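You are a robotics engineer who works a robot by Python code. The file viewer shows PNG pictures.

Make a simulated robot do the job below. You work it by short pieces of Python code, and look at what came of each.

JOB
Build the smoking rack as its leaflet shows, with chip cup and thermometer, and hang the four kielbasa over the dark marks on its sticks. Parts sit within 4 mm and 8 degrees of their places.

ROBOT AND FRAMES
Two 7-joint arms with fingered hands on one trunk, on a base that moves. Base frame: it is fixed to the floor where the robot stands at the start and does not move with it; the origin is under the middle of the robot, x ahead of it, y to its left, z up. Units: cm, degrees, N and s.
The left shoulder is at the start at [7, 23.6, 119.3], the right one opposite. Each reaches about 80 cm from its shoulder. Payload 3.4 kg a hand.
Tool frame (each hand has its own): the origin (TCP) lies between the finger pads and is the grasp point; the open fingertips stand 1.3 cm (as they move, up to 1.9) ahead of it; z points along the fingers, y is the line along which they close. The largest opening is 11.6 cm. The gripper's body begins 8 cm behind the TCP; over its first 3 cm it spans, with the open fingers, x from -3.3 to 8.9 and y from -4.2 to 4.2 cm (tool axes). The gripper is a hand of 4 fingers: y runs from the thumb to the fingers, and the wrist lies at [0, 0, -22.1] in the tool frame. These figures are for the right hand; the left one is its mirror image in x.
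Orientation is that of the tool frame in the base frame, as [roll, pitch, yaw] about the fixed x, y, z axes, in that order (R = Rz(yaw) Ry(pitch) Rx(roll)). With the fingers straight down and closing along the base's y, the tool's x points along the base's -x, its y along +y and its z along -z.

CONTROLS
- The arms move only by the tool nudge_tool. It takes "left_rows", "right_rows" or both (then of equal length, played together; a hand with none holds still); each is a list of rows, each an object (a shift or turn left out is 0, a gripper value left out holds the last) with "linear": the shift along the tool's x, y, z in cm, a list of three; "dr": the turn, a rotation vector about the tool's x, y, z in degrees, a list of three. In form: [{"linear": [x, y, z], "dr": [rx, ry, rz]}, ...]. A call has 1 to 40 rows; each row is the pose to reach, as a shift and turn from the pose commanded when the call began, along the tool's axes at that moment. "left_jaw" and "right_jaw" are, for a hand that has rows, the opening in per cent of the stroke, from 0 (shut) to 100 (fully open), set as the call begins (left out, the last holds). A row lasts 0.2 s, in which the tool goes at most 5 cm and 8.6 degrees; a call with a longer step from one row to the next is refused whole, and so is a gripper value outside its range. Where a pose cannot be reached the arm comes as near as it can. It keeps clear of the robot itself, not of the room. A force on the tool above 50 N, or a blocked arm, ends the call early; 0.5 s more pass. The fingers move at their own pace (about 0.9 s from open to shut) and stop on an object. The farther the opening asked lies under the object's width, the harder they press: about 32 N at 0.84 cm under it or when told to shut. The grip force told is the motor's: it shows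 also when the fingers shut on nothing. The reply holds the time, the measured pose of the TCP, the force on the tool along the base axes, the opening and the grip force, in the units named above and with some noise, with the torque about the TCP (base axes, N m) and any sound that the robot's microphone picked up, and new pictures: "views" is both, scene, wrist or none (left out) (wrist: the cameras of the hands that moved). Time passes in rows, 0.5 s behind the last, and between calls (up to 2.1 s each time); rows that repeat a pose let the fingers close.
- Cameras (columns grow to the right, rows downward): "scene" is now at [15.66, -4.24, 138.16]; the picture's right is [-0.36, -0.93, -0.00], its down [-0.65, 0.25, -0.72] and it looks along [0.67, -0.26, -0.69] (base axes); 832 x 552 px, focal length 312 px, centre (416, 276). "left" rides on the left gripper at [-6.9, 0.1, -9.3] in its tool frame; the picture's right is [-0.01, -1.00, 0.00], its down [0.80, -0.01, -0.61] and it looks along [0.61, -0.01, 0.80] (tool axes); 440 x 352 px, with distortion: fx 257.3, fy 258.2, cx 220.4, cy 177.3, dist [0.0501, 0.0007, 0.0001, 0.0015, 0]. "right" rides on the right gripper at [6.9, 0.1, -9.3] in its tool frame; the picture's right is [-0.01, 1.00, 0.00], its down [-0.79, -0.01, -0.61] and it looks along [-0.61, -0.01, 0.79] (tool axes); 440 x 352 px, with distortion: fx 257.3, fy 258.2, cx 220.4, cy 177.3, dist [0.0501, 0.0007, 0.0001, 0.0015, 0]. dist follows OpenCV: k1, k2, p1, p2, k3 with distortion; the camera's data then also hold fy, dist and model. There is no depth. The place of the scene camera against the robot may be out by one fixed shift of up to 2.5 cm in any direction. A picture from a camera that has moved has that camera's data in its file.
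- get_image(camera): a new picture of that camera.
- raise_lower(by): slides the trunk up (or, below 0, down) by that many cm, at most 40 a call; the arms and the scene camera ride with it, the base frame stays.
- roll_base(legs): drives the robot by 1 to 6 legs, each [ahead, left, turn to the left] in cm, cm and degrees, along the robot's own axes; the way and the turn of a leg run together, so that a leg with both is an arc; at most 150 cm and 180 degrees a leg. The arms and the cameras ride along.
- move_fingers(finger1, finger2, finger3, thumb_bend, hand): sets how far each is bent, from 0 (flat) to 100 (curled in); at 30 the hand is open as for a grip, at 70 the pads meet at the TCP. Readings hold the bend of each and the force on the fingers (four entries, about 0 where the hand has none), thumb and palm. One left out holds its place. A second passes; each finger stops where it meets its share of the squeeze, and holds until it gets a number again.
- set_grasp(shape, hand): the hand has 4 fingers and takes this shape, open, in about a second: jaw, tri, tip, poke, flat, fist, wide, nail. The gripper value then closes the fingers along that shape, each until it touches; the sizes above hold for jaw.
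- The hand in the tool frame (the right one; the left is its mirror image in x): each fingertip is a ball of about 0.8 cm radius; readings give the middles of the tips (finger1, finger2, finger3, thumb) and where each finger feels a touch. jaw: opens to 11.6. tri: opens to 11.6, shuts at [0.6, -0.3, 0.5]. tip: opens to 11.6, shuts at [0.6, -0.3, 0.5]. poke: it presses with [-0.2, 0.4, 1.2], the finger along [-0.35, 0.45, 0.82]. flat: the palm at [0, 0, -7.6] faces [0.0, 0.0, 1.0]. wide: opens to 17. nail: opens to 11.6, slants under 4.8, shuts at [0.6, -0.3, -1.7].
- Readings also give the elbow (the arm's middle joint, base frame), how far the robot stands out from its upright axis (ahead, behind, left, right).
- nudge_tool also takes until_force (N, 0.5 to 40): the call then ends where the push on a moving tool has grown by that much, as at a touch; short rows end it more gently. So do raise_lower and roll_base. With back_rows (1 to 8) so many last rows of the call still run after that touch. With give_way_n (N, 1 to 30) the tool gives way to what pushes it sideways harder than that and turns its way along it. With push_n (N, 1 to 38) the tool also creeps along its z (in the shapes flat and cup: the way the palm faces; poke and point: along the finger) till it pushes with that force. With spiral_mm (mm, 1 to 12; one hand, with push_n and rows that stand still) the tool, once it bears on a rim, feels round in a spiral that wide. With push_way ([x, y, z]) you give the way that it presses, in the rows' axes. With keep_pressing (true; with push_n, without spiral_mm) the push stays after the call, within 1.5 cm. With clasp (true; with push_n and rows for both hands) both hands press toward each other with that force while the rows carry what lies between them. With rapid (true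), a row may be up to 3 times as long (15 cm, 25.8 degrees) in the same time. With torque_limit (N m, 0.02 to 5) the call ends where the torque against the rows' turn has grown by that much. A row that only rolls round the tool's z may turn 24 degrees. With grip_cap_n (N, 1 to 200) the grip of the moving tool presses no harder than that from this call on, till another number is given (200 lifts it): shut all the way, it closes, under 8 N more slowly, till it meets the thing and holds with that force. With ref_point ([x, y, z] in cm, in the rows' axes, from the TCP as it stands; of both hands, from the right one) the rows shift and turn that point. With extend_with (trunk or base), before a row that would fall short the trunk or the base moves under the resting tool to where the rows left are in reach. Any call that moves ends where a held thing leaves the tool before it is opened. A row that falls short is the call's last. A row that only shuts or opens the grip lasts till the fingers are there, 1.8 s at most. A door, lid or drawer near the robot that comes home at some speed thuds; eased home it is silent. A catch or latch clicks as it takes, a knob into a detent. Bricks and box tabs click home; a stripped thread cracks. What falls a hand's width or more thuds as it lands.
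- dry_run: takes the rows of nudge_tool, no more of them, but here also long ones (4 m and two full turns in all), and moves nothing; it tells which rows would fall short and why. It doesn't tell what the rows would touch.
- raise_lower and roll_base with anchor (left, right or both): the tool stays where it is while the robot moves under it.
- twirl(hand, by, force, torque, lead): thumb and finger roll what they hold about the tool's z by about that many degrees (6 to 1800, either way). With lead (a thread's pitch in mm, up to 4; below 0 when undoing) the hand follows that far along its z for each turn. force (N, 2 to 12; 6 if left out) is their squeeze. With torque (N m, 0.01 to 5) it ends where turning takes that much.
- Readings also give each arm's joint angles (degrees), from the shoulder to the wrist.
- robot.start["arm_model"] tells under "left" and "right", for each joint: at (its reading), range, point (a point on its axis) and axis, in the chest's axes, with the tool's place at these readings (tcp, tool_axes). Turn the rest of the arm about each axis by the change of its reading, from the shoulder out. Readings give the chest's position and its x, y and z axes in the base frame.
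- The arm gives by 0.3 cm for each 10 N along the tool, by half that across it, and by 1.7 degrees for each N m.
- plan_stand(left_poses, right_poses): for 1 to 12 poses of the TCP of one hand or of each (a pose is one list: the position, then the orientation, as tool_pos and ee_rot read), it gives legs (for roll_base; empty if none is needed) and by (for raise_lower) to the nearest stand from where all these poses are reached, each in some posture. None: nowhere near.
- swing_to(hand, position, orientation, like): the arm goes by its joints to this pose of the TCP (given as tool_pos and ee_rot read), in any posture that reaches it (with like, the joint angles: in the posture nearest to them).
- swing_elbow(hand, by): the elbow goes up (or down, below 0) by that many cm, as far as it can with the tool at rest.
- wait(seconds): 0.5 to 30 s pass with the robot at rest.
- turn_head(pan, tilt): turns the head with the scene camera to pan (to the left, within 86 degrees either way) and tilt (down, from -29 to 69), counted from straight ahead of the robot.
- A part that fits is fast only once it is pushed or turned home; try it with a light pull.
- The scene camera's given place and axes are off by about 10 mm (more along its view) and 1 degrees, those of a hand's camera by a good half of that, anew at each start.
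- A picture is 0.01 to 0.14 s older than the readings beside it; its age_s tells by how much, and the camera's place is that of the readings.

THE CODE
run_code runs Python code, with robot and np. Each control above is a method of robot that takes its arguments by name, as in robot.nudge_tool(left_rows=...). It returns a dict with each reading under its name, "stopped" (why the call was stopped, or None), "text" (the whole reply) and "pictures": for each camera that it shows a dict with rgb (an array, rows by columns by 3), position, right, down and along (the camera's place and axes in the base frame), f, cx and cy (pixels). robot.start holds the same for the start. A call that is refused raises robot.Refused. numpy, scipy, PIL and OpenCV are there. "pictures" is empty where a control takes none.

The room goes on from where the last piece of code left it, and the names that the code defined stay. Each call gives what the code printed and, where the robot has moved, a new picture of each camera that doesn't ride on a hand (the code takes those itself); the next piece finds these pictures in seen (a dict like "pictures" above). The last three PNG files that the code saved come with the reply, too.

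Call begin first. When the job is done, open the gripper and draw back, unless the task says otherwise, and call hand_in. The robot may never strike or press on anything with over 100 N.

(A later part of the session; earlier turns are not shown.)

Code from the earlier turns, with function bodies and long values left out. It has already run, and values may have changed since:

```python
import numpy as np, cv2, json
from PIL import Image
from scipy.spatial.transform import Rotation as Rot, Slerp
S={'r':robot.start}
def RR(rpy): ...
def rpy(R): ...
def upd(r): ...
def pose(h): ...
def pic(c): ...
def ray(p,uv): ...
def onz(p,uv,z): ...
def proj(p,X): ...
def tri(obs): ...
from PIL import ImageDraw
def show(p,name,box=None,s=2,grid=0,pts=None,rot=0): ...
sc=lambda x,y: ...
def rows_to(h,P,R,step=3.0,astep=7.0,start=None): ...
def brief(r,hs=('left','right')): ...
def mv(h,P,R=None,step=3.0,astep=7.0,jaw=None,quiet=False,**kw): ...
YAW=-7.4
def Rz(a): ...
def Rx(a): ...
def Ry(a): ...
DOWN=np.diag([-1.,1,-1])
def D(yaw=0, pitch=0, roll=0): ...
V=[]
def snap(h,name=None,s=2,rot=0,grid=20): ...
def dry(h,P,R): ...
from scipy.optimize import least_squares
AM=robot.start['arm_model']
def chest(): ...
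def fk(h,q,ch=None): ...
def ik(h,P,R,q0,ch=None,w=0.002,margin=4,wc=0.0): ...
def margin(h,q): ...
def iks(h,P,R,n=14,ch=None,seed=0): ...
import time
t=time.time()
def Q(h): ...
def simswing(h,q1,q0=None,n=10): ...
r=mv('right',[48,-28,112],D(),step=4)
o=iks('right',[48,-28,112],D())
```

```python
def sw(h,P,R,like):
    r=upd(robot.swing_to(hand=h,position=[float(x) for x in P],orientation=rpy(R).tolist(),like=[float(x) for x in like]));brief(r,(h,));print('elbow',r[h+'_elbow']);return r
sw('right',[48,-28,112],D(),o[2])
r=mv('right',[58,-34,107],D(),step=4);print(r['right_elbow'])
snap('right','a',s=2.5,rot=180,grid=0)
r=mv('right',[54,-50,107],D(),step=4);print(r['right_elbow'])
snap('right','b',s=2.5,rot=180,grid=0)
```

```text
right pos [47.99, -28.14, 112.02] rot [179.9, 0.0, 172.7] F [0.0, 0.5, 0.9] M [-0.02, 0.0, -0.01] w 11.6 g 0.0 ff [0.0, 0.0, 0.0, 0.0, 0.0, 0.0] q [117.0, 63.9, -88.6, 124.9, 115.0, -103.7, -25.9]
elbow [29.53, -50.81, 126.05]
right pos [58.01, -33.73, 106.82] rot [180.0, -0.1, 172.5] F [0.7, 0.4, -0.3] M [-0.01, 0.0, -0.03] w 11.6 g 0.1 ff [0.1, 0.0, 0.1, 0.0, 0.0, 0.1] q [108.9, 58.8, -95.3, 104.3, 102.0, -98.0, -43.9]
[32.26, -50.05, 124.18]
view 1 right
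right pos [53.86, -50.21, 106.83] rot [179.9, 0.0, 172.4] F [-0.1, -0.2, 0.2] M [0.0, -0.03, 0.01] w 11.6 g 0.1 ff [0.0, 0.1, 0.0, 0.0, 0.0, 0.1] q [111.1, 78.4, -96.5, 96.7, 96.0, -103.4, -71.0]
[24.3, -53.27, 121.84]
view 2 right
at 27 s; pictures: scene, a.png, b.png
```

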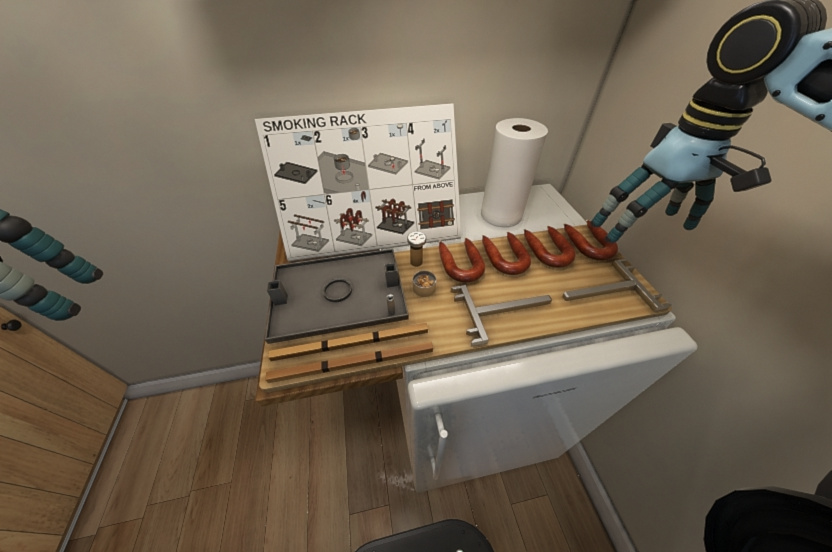

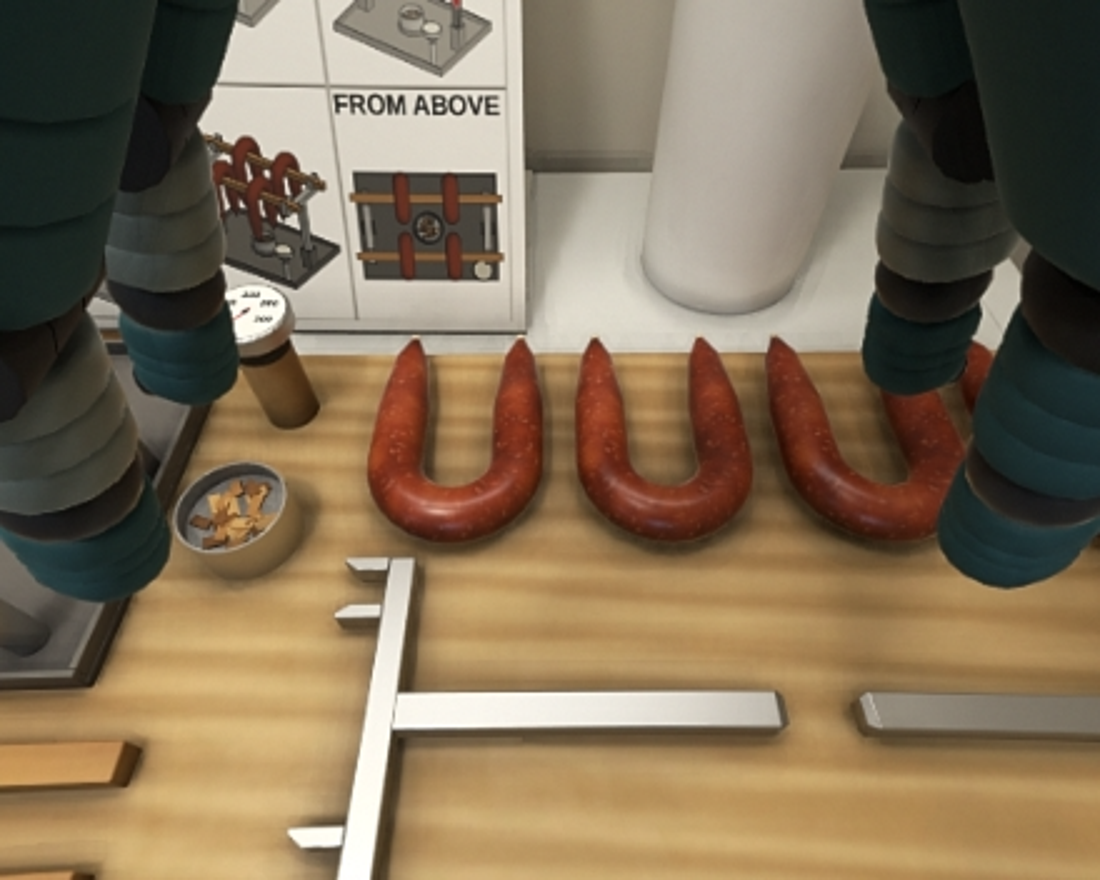

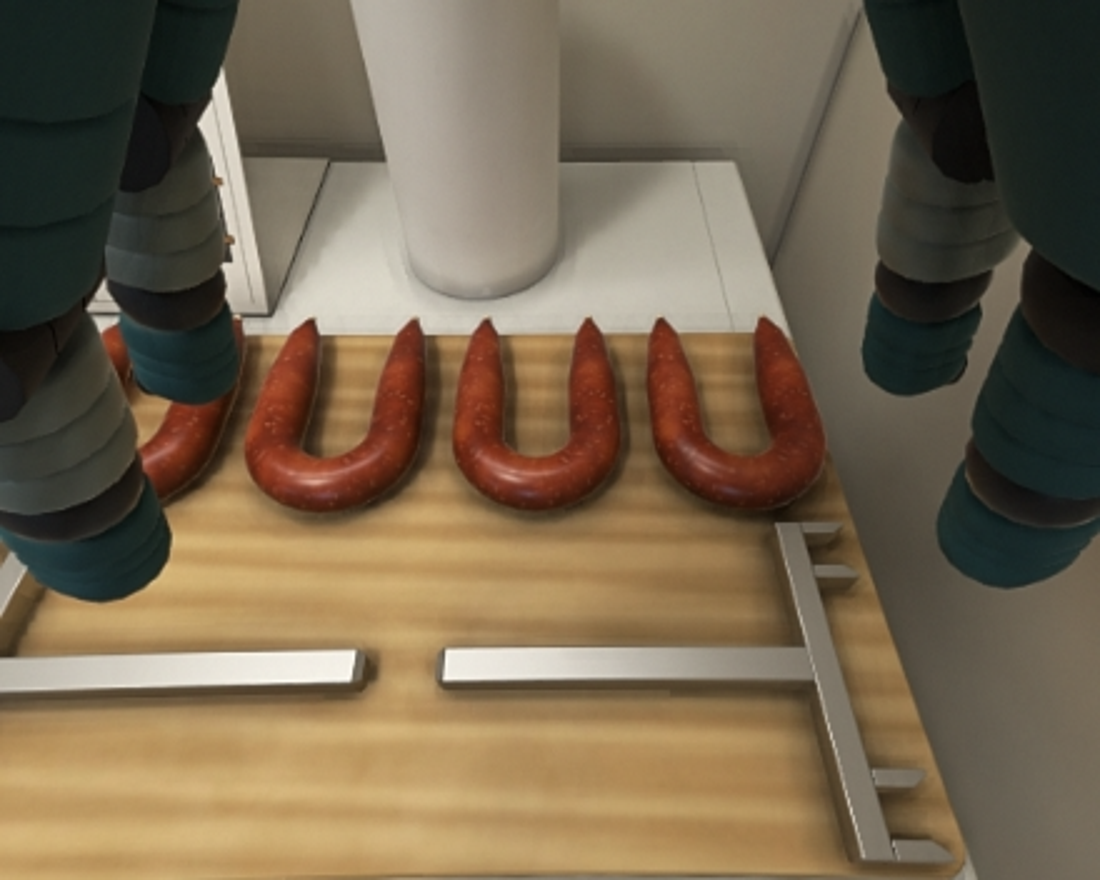

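```python
r=mv('right',[62,-20,112],D(),step=4,quiet=True)
r=mv('right',[70,-14,112],D(pitch=25),step=4);print(r['right_elbow'])
snap('right','a',s=3,rot=180,grid=0)
r=mv('right',[70,-3,112],D(pitch=25,yaw=5),step=4);print(r['right_elbow'])
snap('right','b',s=3,rot=180,grid=0)
r=mv('right',[63,-4,106],D(yaw=0),step=4);print(r['right_elbow'])
snap('right','c',s=2.5,rot=180,grid=0)
```

```text
right pos [69.99, -14.09, 112.0] rot [-179.9, 24.9, 172.8] F [-0.3, 0.0, 0.1] M [0.0, -0.02, 0.0] w 11.6 g 0.1 ff [0.0, 0.0, 0.0, 0.1, 0.1, 0.1] q [113.6, 23.0, -95.8, 90.3, 88.6, -83.7, -22.8]
[42.94, -37.54, 129.3]
view 3 right
right pos [69.83, -3.2, 112.01] rot [-179.9, 25.1, 177.1] F [-0.3, -0.5, -0.8] M [-0.02, 0.02, -0.04] w 11.6 g 0.1 ff [0.0, 0.0, 0.1, 0.0, 0.0, 0.0] q [112.3, 4.9, -93.5, 78.1, 88.4, -83.9, -20.8]
[45.19, -28.9, 129.15]
view 4 right
right pos [63.07, -3.86, 106.08] rot [-179.9, 0.0, 173.3] F [-0.1, -1.3, 0.2] M [0.0, -0.01, 0.0] w 11.6 g 0.0 ff [0.1, 0.0, 0.0, 0.0, 0.0, 0.0] q [105.0, 5.2, -92.2, 74.7, 104.5, -93.2, -21.0]
[46.27, -29.31, 126.19]
view 5 right
at 37 s; pictures: scene, a.png, b.png, c.png
```

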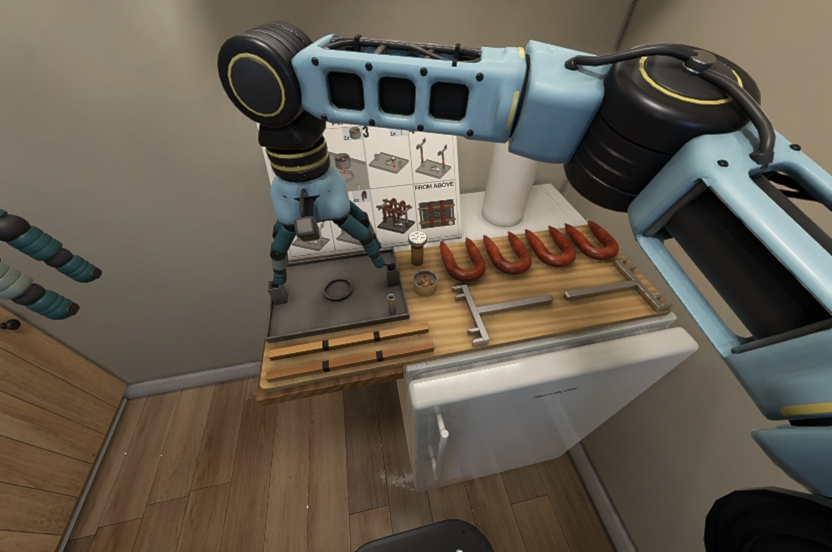

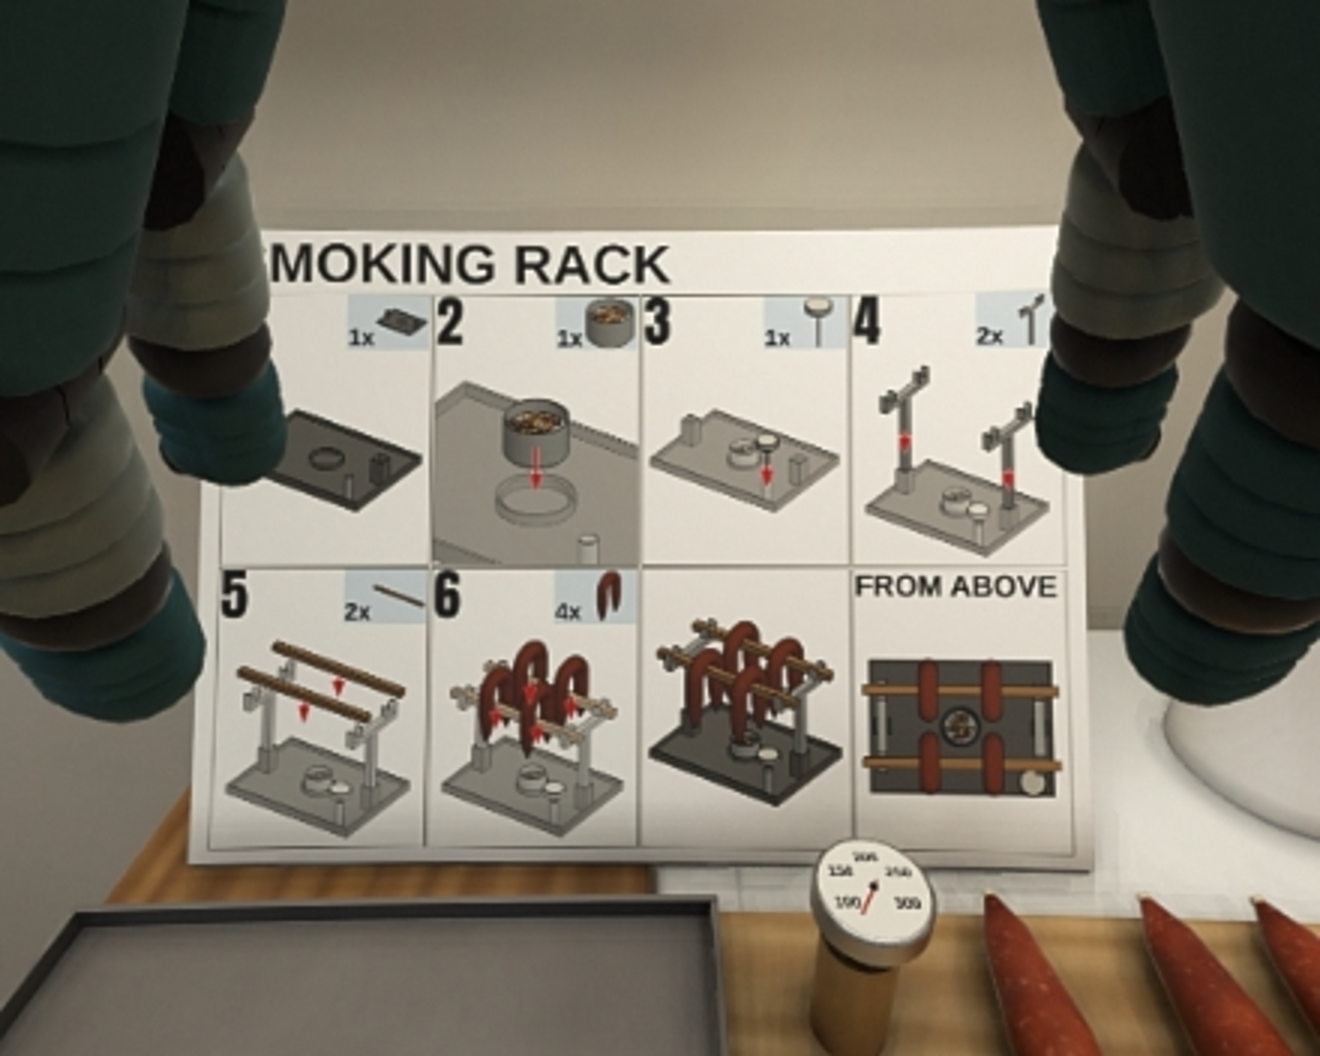

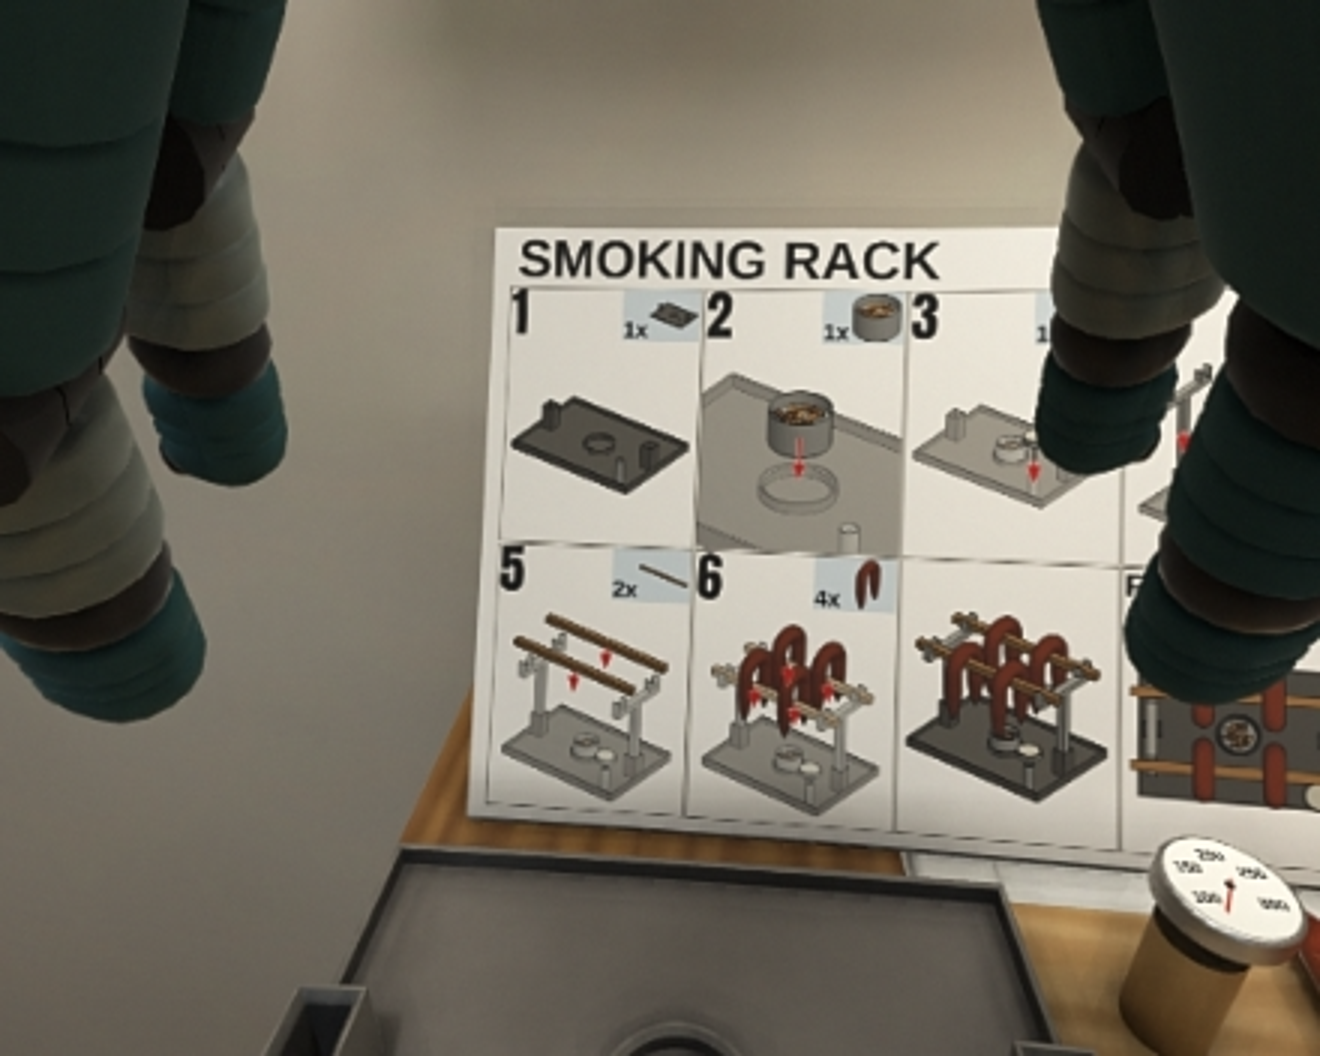

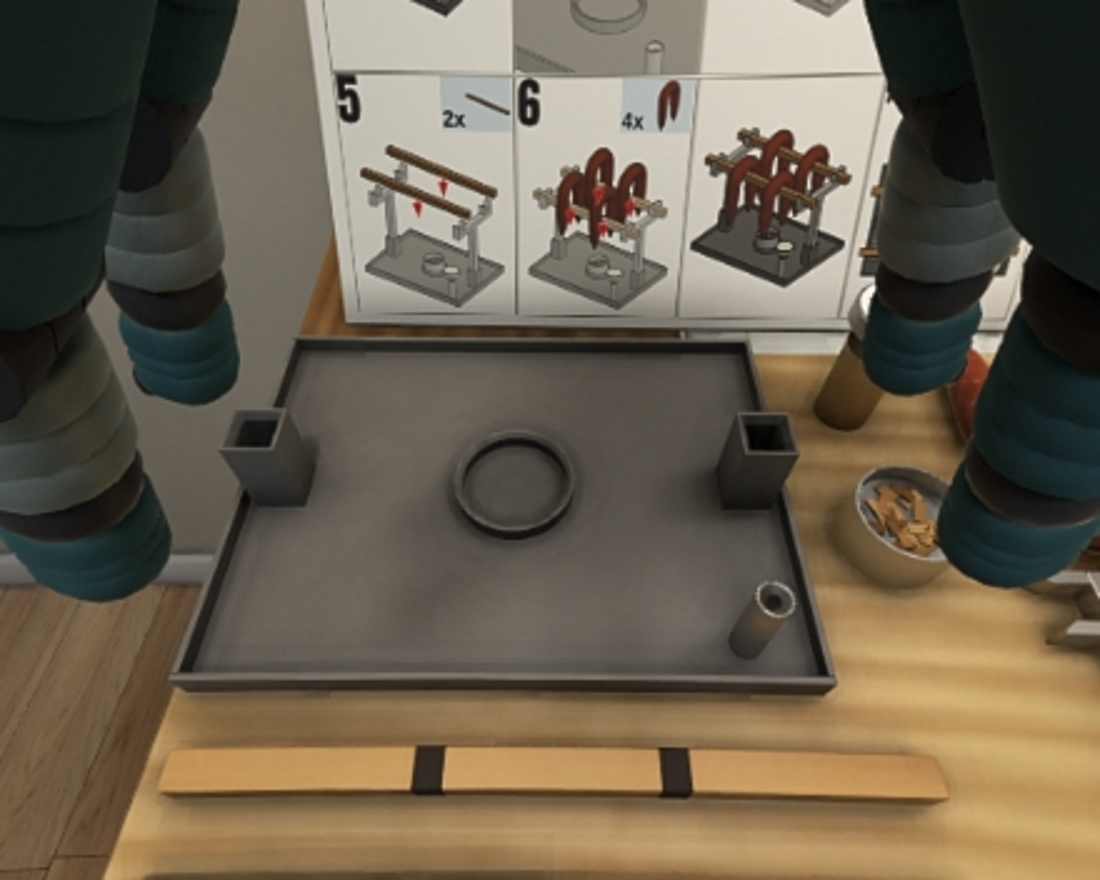

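```python
r=mv('right',[64,-6,107],D(yaw=85),step=4,astep=8);print(r['right_elbow'])
snap('right','a',s=2.5,rot=180,grid=0)
r=mv('right',[64,-8,107],D(yaw=0),step=4,astep=8,quiet=True)
r=mv('right',[64,-9,107],D(yaw=-85),step=4,astep=8);print(r['right_elbow'])
snap('right','b',s=2.5,rot=180,grid=0)
r=mv('right',[63,-11,100.5],D(yaw=0),step=4,astep=8);print(r['right_elbow'])
snap('right','c',s=2.5,rot=180,grid=0)
```

```text
right pos [64.28, -6.05, 106.89] rot [179.7, -0.3, -102.9] F [0.4, -0.3, 0.2] M [0.01, 0.01, -0.01] w 11.6 g 0.0 ff [0.0, 0.1, 0.0, 0.0, 0.0, 0.1] q [101.3, 7.5, -87.2, 73.7, 99.7, -97.3, -107.5]
[46.21, -30.62, 124.86]
view 6 right
right pos [64.15, -9.03, 106.92] rot [179.8, -0.3, 87.4] F [0.5, 0.2, 0.0] M [0.01, 0.0, -0.02] w 11.6 g 0.1 ff [0.0, 0.0, 0.0, 0.1, 0.0, 0.0] q [109.1, 13.4, -97.0, 79.0, 108.5, -90.8, 59.9]
[45.35, -33.45, 127.11]
view 7 right
right pos [62.95, -10.77, 100.26] rot [180.0, -0.2, 172.7] F [0.3, -0.2, 0.6] M [-0.01, 0.01, -0.02] w 11.6 g 0.0 ff [0.0, 0.0, 0.1, 0.0, 0.0, 0.1] q [99.9, 19.0, -96.3, 87.6, 99.5, -87.4, -22.3]
[45.37, -35.84, 123.45]
view 8 right
at 49 s; pictures: scene, a.png, b.png, c.png
```

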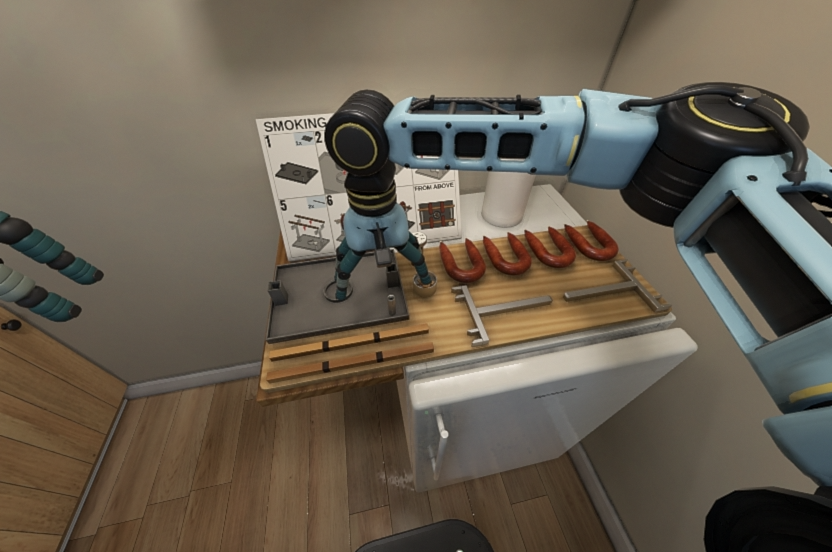

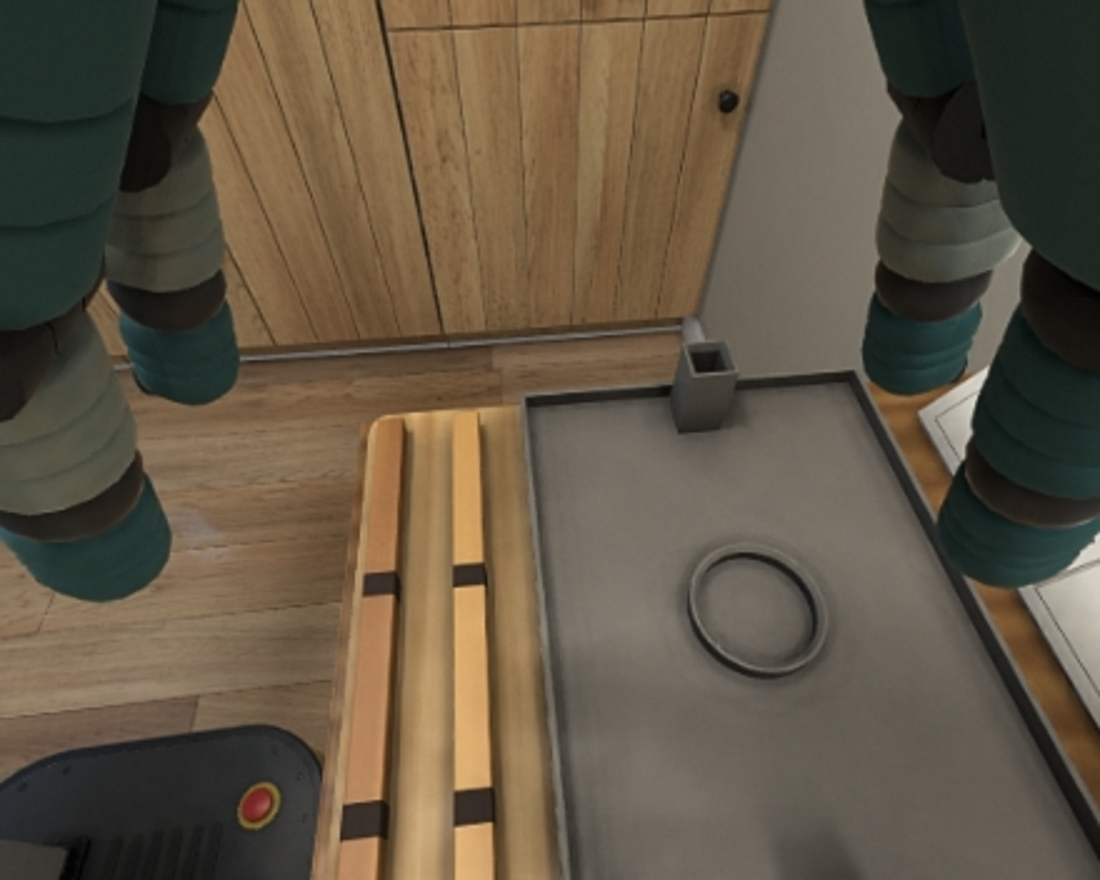

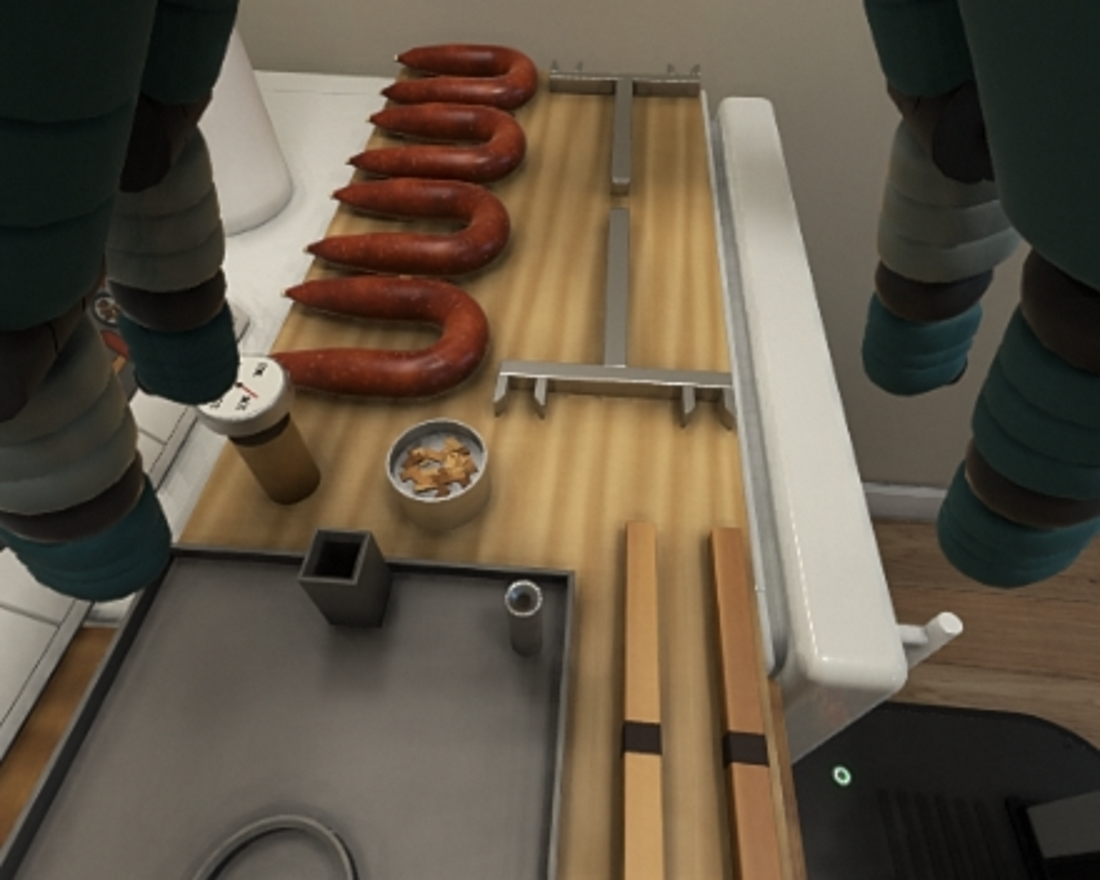

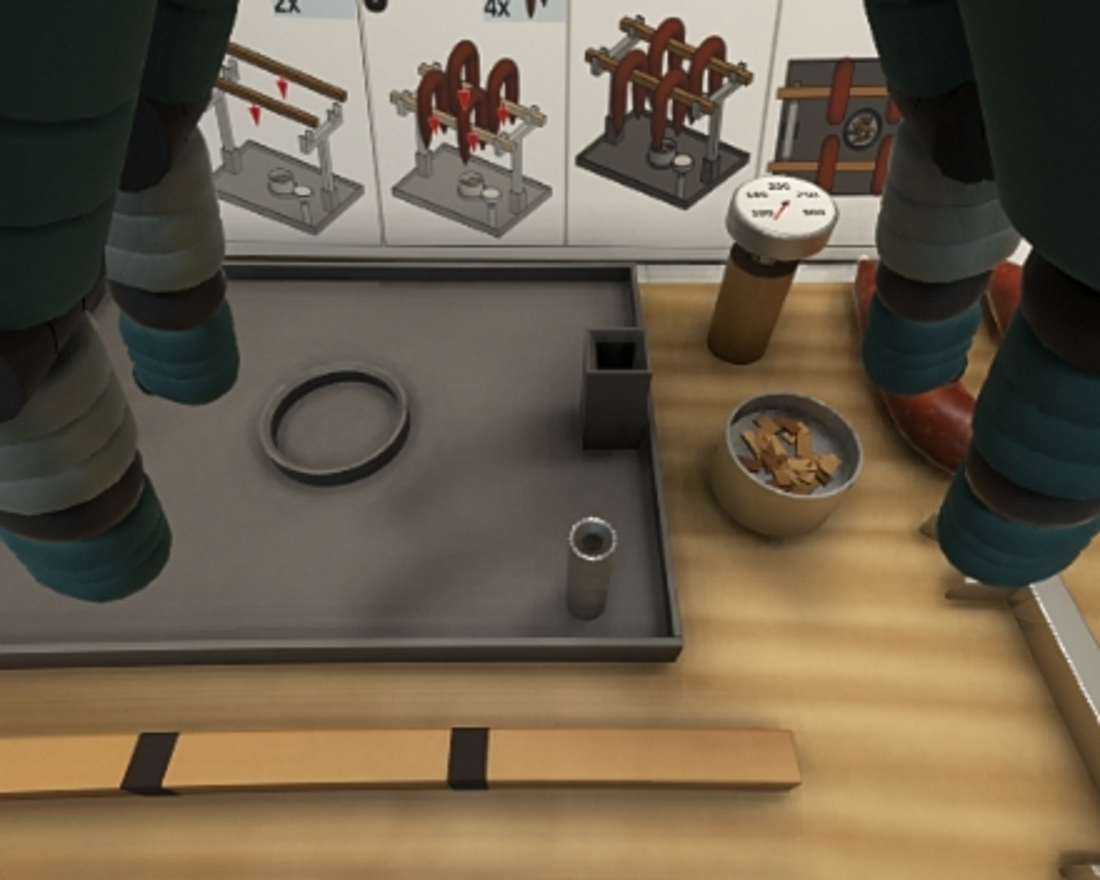

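```python
def dp(xy,s=2.5,rot=180):
    x,y=xy;u=(x+.5)/s-.5;v=(y+.5)/s-.5
    return (439-u,351-v) if rot else (u,v)
OBS={}
def add(i,s,rot=180,**k):
    for n,xy in k.items(): OBS[(i,n)]=dp(xy,s,rot)
add(0,2.5,tube=(427,564),sockR=(467,430),ring=(273,471),cup=(589,492),dial=(590,325),FR=(499,635),BR=(511,350),mBL=(138,708),mBR=(345,703),mFL=(94,817),mFR=(325,810),p1f=(809,842),p1b=(746,541))
add(1,2.5,cup=(229,506),dial=(245,312),p1b=(415,558),p1eb=(775,691),p1ef=(782,728),p2eb=(872,693),p2ef=(884,729))
add(2,2.5,p1eb=(357,649),p1ef=(352,684),p2eb=(445,648),p2ef=(443,682))
add(3,3,dial=(874,887),BR=(718,897),BL=(77,903))
add(4,3,dial=(1230,885),BR=(1003,882),BL=(400,846))
add(5,2.5,BL=(297,338),BR=(749,340),FL=(169,678),FR=(836,680),sockL=(254,429),sockR=(766,432),ring=(515,480),tube=(775,600),mBL=(429,769),mBR=(676,770))
add(6,2.5,FL=(523,394),BL=(857,370),sockL=(709,358),ring=(757,607),mBL=(469,574),mBR=(474,806),mFL=(379,583),mFR=(363,820))
add(7,2.5,FR=(574,571),sockR=(335,556),tube=(524,597),cup=(437,459),dial=(240,384),mBR=(643,738),mFR=(746,748),p1b=(503,361),p1f=(731,373))
add(8,2.5,FR=(682,640),BR=(637,263),sockR=(616,349),tube=(593,538),ring=(334,420),cup=(793,446),dial=(785,203),mBL=(151,760),mBR=(469,755))
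CAL={'left':np.zeros(6),'right':np.zeros(6),'scene':np.zeros(6)}
def cor(p,c=None):
    c=CAL[p.get('h','scene')] if c is None else c
    C=np.array([p['right'],p['down'],p['along']]).T;U,_,Vt=np.linalg.svd(C);C=U@Vt
    q=dict(p);q['position']=np.array(p['position'])+C@c[:3];C=C@Rot.from_rotvec(c[3:],degrees=True).as_matrix()
    q['right'],q['down'],q['along']=C.T;return q
def BA(hs=('right',),verbose=True):
    names=sorted({n for i,n in OBS});names=[n for n in names if sum(1 for i,m in OBS if m==n)>1]
    X0=np.array([tri([(V[i],uv) for (i,m),uv in OBS.items() if m==n])[0] for n in names])
    byv={}
    for (i,n),uv in OBS.items():
        if n in names: byv.setdefault(i,[]).append((names.index(n),uv))
    k=6*len(hs)
    def f(x):
        X=x[k:].reshape(-1,3);res=[]
        for i,l in byv.items():
            h=V[i]['h'];c=x[6*hs.index(h):6*hs.index(h)+6] if h in hs else CAL[h]
            res.append((proj(cor(V[i],c),X[[a for a,b in l]])-np.array([b for a,b in l])).ravel())
        return np.r_[np.concatenate(res),x[:k]*0.7]
    x0=np.r_[np.zeros(k),X0.ravel()];print('before',np.sqrt((f(x0)**2).mean()))
    s=least_squares(f,x0,loss='soft_l1');print('after',np.sqrt((s.fun**2).mean()))
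    for j,h in enumerate(hs): CAL[h]=s.x[6*j:6*j+6];print(h,CAL[h])
    cov=np.linalg.inv(s.jac.T@s.jac)*(s.fun**2).mean();print('sd',np.sqrt(np.diag(cov))[:k])
    PT=dict(zip(names,s.x[k:].reshape(-1,3)))
    if verbose:
        for i,l in byv.items(): print(i,{names[a]:(proj(cor(V[i]),PT[names[a]])[0]-b).round(1).tolist() for a,b in l})
    return PT
PT=BA()
for n,x in PT.items(): print(n,x,Rz(-YAW)@x)
```

```text
before 1.3835167268345363
after 0.5915892951386608
right [-0.08 -0.07  0.9   0.32  0.3   0.29]
sd [0.06 0.11 0.09 0.16 0.11 0.07]
0 {'tube': [0.2, -0.6], 'sockR': [0.2, -0.1], 'ring': [-1.0, -1.0], 'cup': [-0.2, -1.1], 'dial': [-0.4, -0.2], 'FR': [1.0, 0.7], 'BR': [-0.4, 0.2], 'mBL': [-0.1, -0.6], 'mBR': [-0.2, -0.8], 'mFL': [-0.4, -0.0], 'mFR': [-0.4, 0.9], 'p1f': [-0.1, 0.1], 'p1b': [-0.6, -0.5]}
1 {'cup': [-0.1, 0.2], 'dial': [0.2, 0.6], 'p1b': [0.4, 0.1], 'p1eb': [0.0, -0.0], 'p1ef': [0.0, -0.2], 'p2eb': [-0.0, 0.0], 'p2ef': [0.0, -0.3]}
2 {'p1eb': [-0.0, 0.0], 'p1ef': [-0.0, 0.3], 'p2eb': [0.0, -0.0], 'p2ef': [-0.0, 0.3]}
3 {'dial': [0.4, -0.2], 'BR': [0.4, 0.2], 'BL': [-0.9, -1.5]}
4 {'dial': [0.0, 0.3], 'BR': [0.0, -0.6], 'BL': [-0.3, 0.7]}
5 {'BL': [1.1, 0.5], 'BR': [-0.1, 0.8], 'FL': [0.3, 0.4], 'FR': [-0.2, 0.3], 'sockL': [0.2, 0.3], 'sockR': [-0.1, 0.8], 'ring': [0.8, 0.7], 'tube': [-0.4, 1.5], 'mBL': [0.5, 2.0], 'mBR': [0.4, 1.5]}
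6 {'FL': [0.4, -0.6], 'BL': [0.5, 0.2], 'sockL': [0.2, -0.4], 'ring': [1.1, 0.6], 'mBL': [1.3, -0.3], 'mBR': [1.8, -0.5], 'mFL': [0.2, 0.6], 'mFR': [0.8, -0.2]}
7 {'FR': [0.4, -0.4], 'sockR': [-0.2, -0.7], 'tube': [-0.2, -0.9], 'cup': [-0.4, -0.8], 'dial': [-0.1, -1.1], 'mBR': [-0.2, -0.5], 'mFR': [-0.0, -0.8], 'p1b': [0.7, -0.1], 'p1f': [-0.2, -0.1]}
8 {'FR': [-0.8, -1.2], 'BR': [0.0, -0.3], 'sockR': [-0.6, -0.1], 'tube': [-0.4, -0.1], 'ring': [-0.8, 0.6], 'cup': [-0.2, 1.2], 'dial': [-1.0, -0.0], 'mBL': [-0.1, 0.1], 'mBR': [-0.1, 0.6]}
BL [85.25  8.04 88.09] [83.5  18.96 88.09]
BR [ 81.5  -17.7   88.34] [83.1  -7.06 88.34]
FL [66.68 11.03 87.73] [64.7  19.53 87.73]
FR [ 62.87 -15.    88.47] [64.28 -6.78 88.47]
cup [ 69.   -20.54  89.78] [ 71.07 -11.48  89.78]
dial [ 76.86 -21.84  94.27] [ 79.03 -11.76  94.27]
mBL [61.94  0.81 88.38] [61.32  8.78 88.38]
mBR [60.7  -8.07 88.35] [61.24 -0.18 88.35]
mFL [58.08  1.56 88.13] [57.39  9.03 88.13]
mFR [56.87 -7.52 88.3 ] [57.36 -0.13 88.3 ]
p1b [ 65.95 -28.48  88.15] [ 69.07 -19.75  88.15]
p1eb [ 57.93 -42.71  88.31] [ 62.95 -34.9   88.31]
p1ef [ 56.61 -42.53  88.14] [ 61.62 -34.89  88.14]
p1f [ 53.05 -26.47  88.37] [ 56.02 -19.42  88.37]
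p2eb [ 57.33 -46.37  88.48] [ 62.82 -38.6   88.48]
p2ef [ 56.03 -46.23  88.43] [ 61.51 -38.63  88.43]
ring [74.   -3.44 88.05] [73.83  6.12 88.05]
sockL [75.59  7.64 91.86] [73.98 17.31 91.86]
sockR [ 72.39 -14.54  92.08] [73.66 -5.1  92.08]
tube [ 65.   -12.31  92.17] [66.04 -3.84 92.17]
at 49 s; pictures: none, as the robot has not moved
```

```python
YAW=-8.2
def W(x): return (Rz(-YAW)@np.array(x,float).T).T
def B(w): return (Rz(YAW)@np.array(w,float).T).T
for n,x in PT.items(): print(n,W(x))
def circ(c,r,n=40,R=np.eye(3)): 
    t=np.linspace(0,2*np.pi,n);return np.array(c)+(R@np.c_[r*np.cos(t),r*np.sin(t),0*t].T).T
def ov(p,name,lines=(),box=None,s=3,rot=180,pts=()):
    q=cor(p);im=Image.fromarray(p['rgb'])
    if box is None: box=(0,0,im.width,im.height)
    im=im.crop(box);im=im.resize((int(im.width*s),int(im.height*s)),Image.BICUBIC);d=ImageDraw.Draw(im)
    f=lambda uv:[((u+.5-box[0])*s-.5,(v+.5-box[1])*s-.5) for u,v in uv]
    for l in lines: d.line(f(proj(q,l)),fill=(0,255,0))
    for X in pts:
        x,y=f(proj(q,X))[0];d.line([x-4,y,x+4,y],fill=(255,0,255));d.line([x,y-4,x,y+4],fill=(255,0,255))
    if rot: im=im.rotate(rot,expand=True)
    im.save(name+'.png')
def ball(p,X,r):
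    q=cor(p);d=X-q['position'];d/=np.linalg.norm(d);a=np.cross(d,[0.1,0.2,1]);a/=np.linalg.norm(a);return circ(X,r,R=np.c_[a,np.cross(d,a),d])
def tipballs(p): return [ball(p,p['tp']+p['tR']@np.array(t),0.8) for t in p['tips']]
p=V[8]
L=tipballs(p)+[circ(PT['cup'],2.15),circ(PT['cup']-[0,0,2.7],2.15),circ(PT['dial'],1.7),circ(PT['dial']-[0,0,.8],1.7),circ(PT['ring'],2.3),circ(PT['ring'],2.6),circ(PT['tube'],.6),circ(np.r_[PT['dial'][:2],87.1],1.1)]
ov(p,'a',L,s=3)
```

```text
BL [83.23 20.12 88.09]
BR [83.19 -5.9  88.34]
FL [64.43 20.43 87.73]
FR [64.37 -5.88 88.47]
cup [ 71.22 -10.49  89.78]
dial [ 79.19 -10.66  94.27]
mBL [61.19  9.63 88.38]
mBR [61.23  0.67 88.35]
mFL [57.26  9.83 88.13]
mFR [57.36  0.67 88.3 ]
p1b [ 69.34 -18.78  88.15]
p1eb [ 63.43 -34.01  88.31]
p1ef [ 62.1  -34.02  88.14]
p1f [ 56.29 -18.63  88.37]
p2eb [ 63.36 -37.72  88.48]
p2ef [ 62.05 -37.77  88.43]
ring [73.73  7.15 88.05]
sockL [73.73 18.34 91.86]
sockR [73.72 -4.07 92.08]
tube [66.09 -2.92 92.17]
at 49 s; pictures: a.png
```

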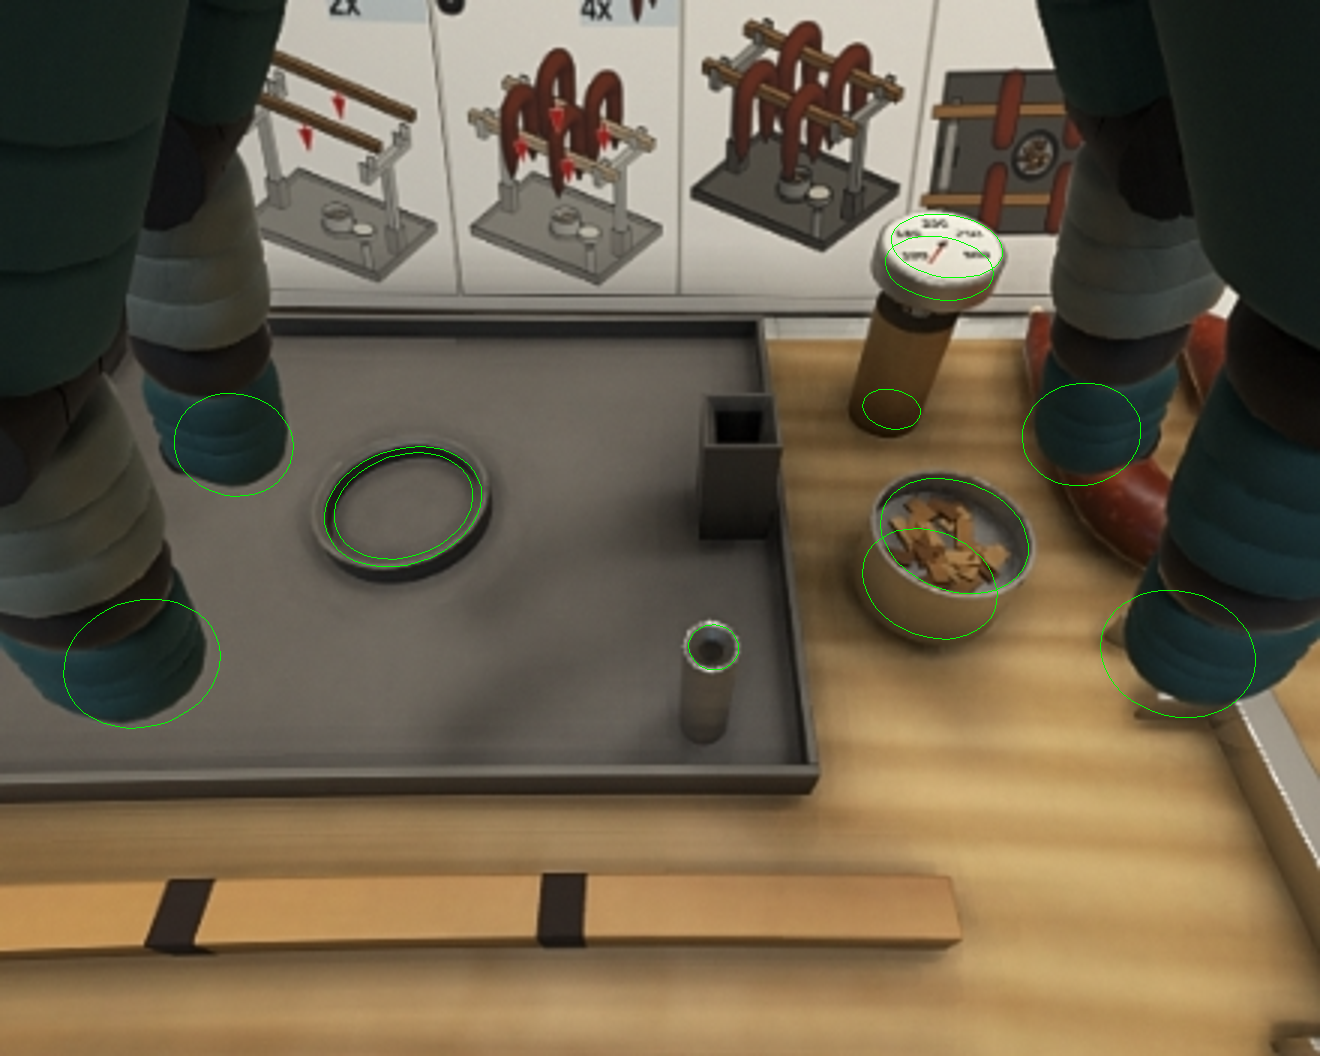

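```python
def jaw(h,j,n=1,**kw):
    r=upd(robot.nudge_tool(**{h+'_rows':[{}]*n,h+'_jaw':j},**kw));return r
def mw(h,w,R=None,**kw): 
    r=mv(h,B(w),R,quiet=True,**kw);st(h);return r
def st(h):
    r=S['r'];P,R=pose(h);print(h,'W',W(P),'rpyW',rpy(Rz(-YAW)@R).round(1),'F',W(r[h+'_force']).round(1),'M',W(r[h+'_moment']),'w',r[h+'_width'],'g',r[h+'_grasp_force'],'ff',r[h+'_finger forces'],'q',np.round(r[h+'_joint angles']).astype(int).tolist())
    for l in r['text'].split('\n'):
        k=l.split(':')[0]
        if k not in r: print('  >',l)
mw('right',[60,-5,112],D())
ims=[]
for shape,j in [('jaw',55),('jaw',25),('jaw',0),('tip',30),('tri',30),('nail',30)]:
    if S['r']['right_shape']!=shape: upd(robot.set_grasp(shape=shape,hand='right'))
    r=jaw('right',j);print(shape,j,r['right_width'],r['right_fingertips'],r['right_bend'])
    p=pic('scene');c=proj(p,pose('right')[0])[0].astype(int)
    ims.append(Image.fromarray(p['rgb']).crop((c[0]-80,c[1]-110,c[0]+80,c[1]+30)).resize((480,420),Image.BICUBIC))
im=Image.new('RGB',(1440,840))
for i,x in enumerate(ims): im.paste(x,(i%3*480,i//3*420))
im.save('a.png')
upd(robot.set_grasp(shape='jaw',hand='right'));
```

```text
right W [ 60.11  -5.18 112.12] rpyW [-179.8    0.3  179.9] F [ 0.6 -0.3 -0.8] M [0.   0.   0.04] w 11.6 g 0.0 ff [0.0, 0.0, 0.0, 0.1, 0.0, 0.0] q [110, 26, -88, 95, 109, -100, -19]
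jaw 55 6.29 [[1.89, 3.91, 0.5], [-1.9, 3.91, 0.56], [-1.84, -3.99, 0.5], [1.92, -3.85, 0.47]] [48.0, 49.0, 48.0, 48.0]
jaw 25 2.86 [[1.89, 2.22, 0.48], [-1.88, 2.17, 0.48], [-1.9, -2.28, 0.46], [1.89, -2.31, 0.46]] [60.0, 60.0, 60.0, 60.0]
jaw 0 0.01 [[1.85, 0.55, 0.37], [-1.91, 0.41, 0.35], [-1.84, -0.45, 0.32], [1.85, -0.42, 0.37]] [71.0, 72.0, 72.0, 73.0]
tip 30 3.26 [[1.9, 2.41, 0.36], [-1.9, 2.44, 0.38], [-1.79, -2.33, 0.41], [1.9, -2.45, 0.51]] [59.0, 59.0, 59.0, 59.0]
tri 30 3.41 [[1.97, 2.59, 0.38], [-1.85, 2.55, 0.49], [-1.89, -2.44, 0.45], [1.95, -2.54, 0.49]] [58.0, 58.0, 58.0, 58.0]
nail 30 3.37 [[1.88, 2.46, -1.64], [-1.89, 2.4, -1.73], [-1.95, -2.52, -1.7], [1.9, -2.51, -1.74]] [62.0, 62.0, 62.0, 48.0]
at 66 s; pictures: scene, a.png
```

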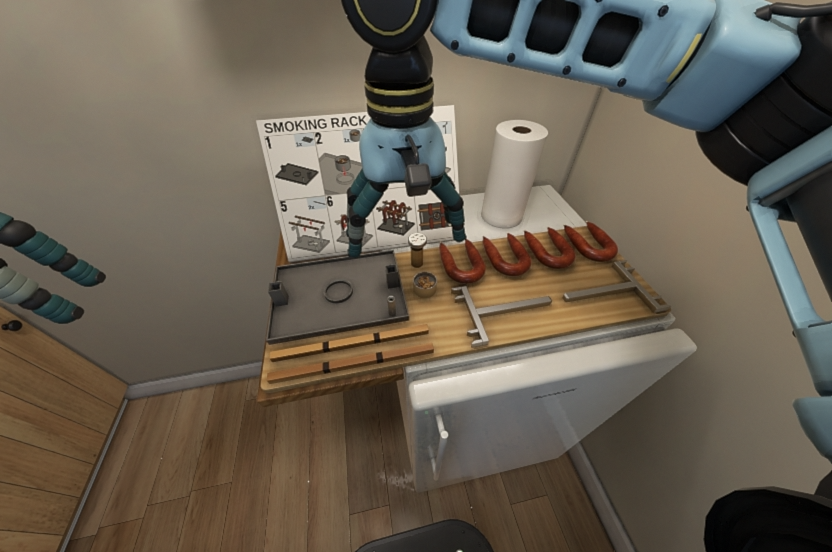

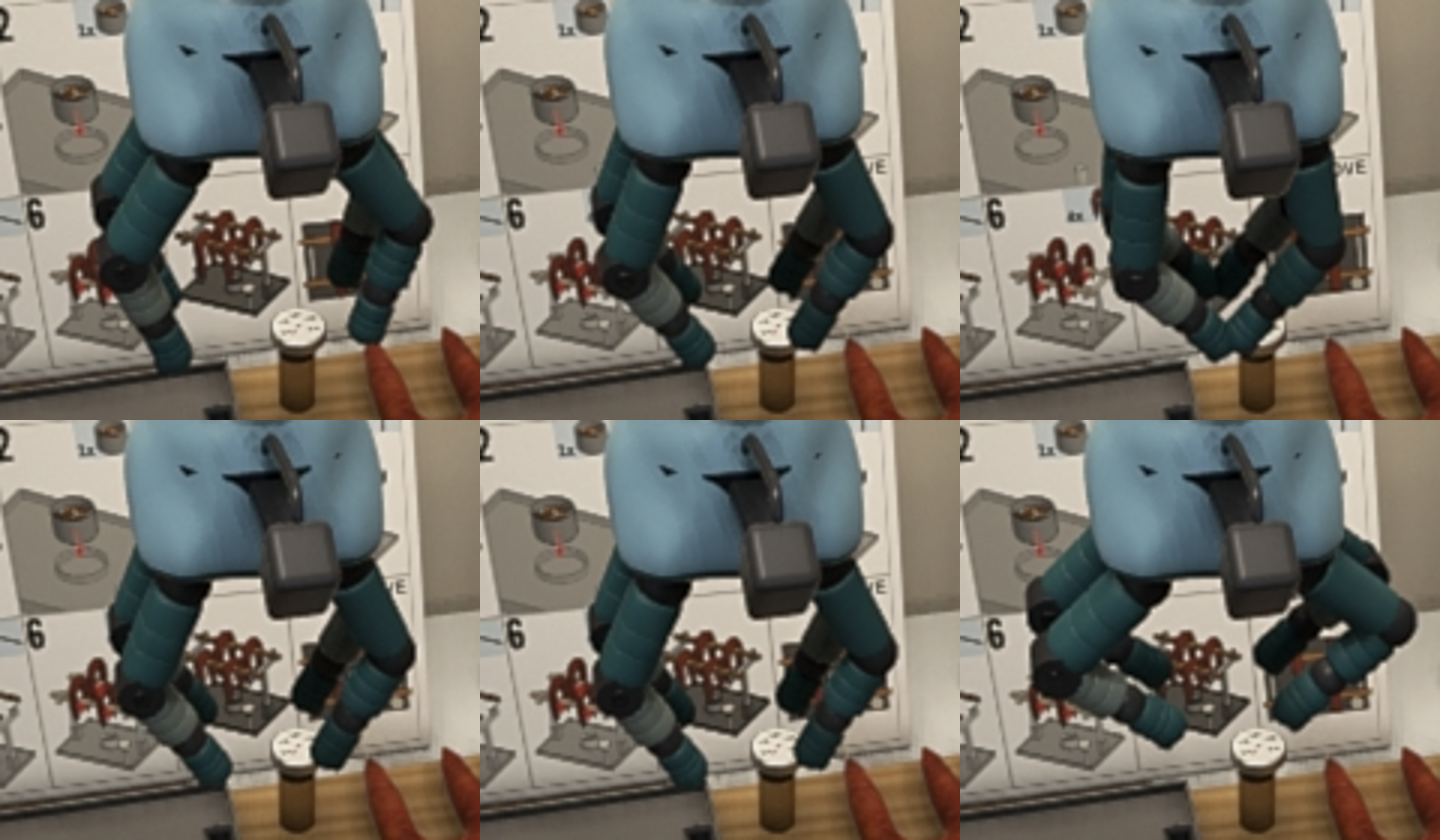

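```python
cup=W(PT['cup'])
mw('right',[cup[0],cup[1],104],D(30),jaw=47)
mw('right',[cup[0],cup[1],98],D(30))
p=snap('right')
ov(p,'a',tipballs(p)+[circ(PT['cup'],2.35),circ(PT['dial'],2.0),circ(PT['ring'],2.5),circ(PT['tube'],.7)],s=2.5)
```

```text
right W [ 71.24 -10.56 104.23] rpyW [-180.    -0.3 -150.1] F [ 0.4 -0.6  0.1] M [-0.    0.03 -0.02] w 4.72 g 0.0 ff [0.0, 0.0, 0.0, 0.0, 0.1, 0.0] q [100, 24, -92, 73, 98, -95, -71]
right W [ 71.01 -10.34  97.94] rpyW [ 179.8    0.1 -150.1] F [ 0.   0.  -0.3] M [-0.01  0.02 -0.01] w 5.41 g 0.1 ff [0.0, 0.1, 0.0, 0.0, 0.0, 0.1] q [94, 26, -95, 76, 94, -88, -69]
view 9 right
at 69 s; pictures: scene, a.png
```

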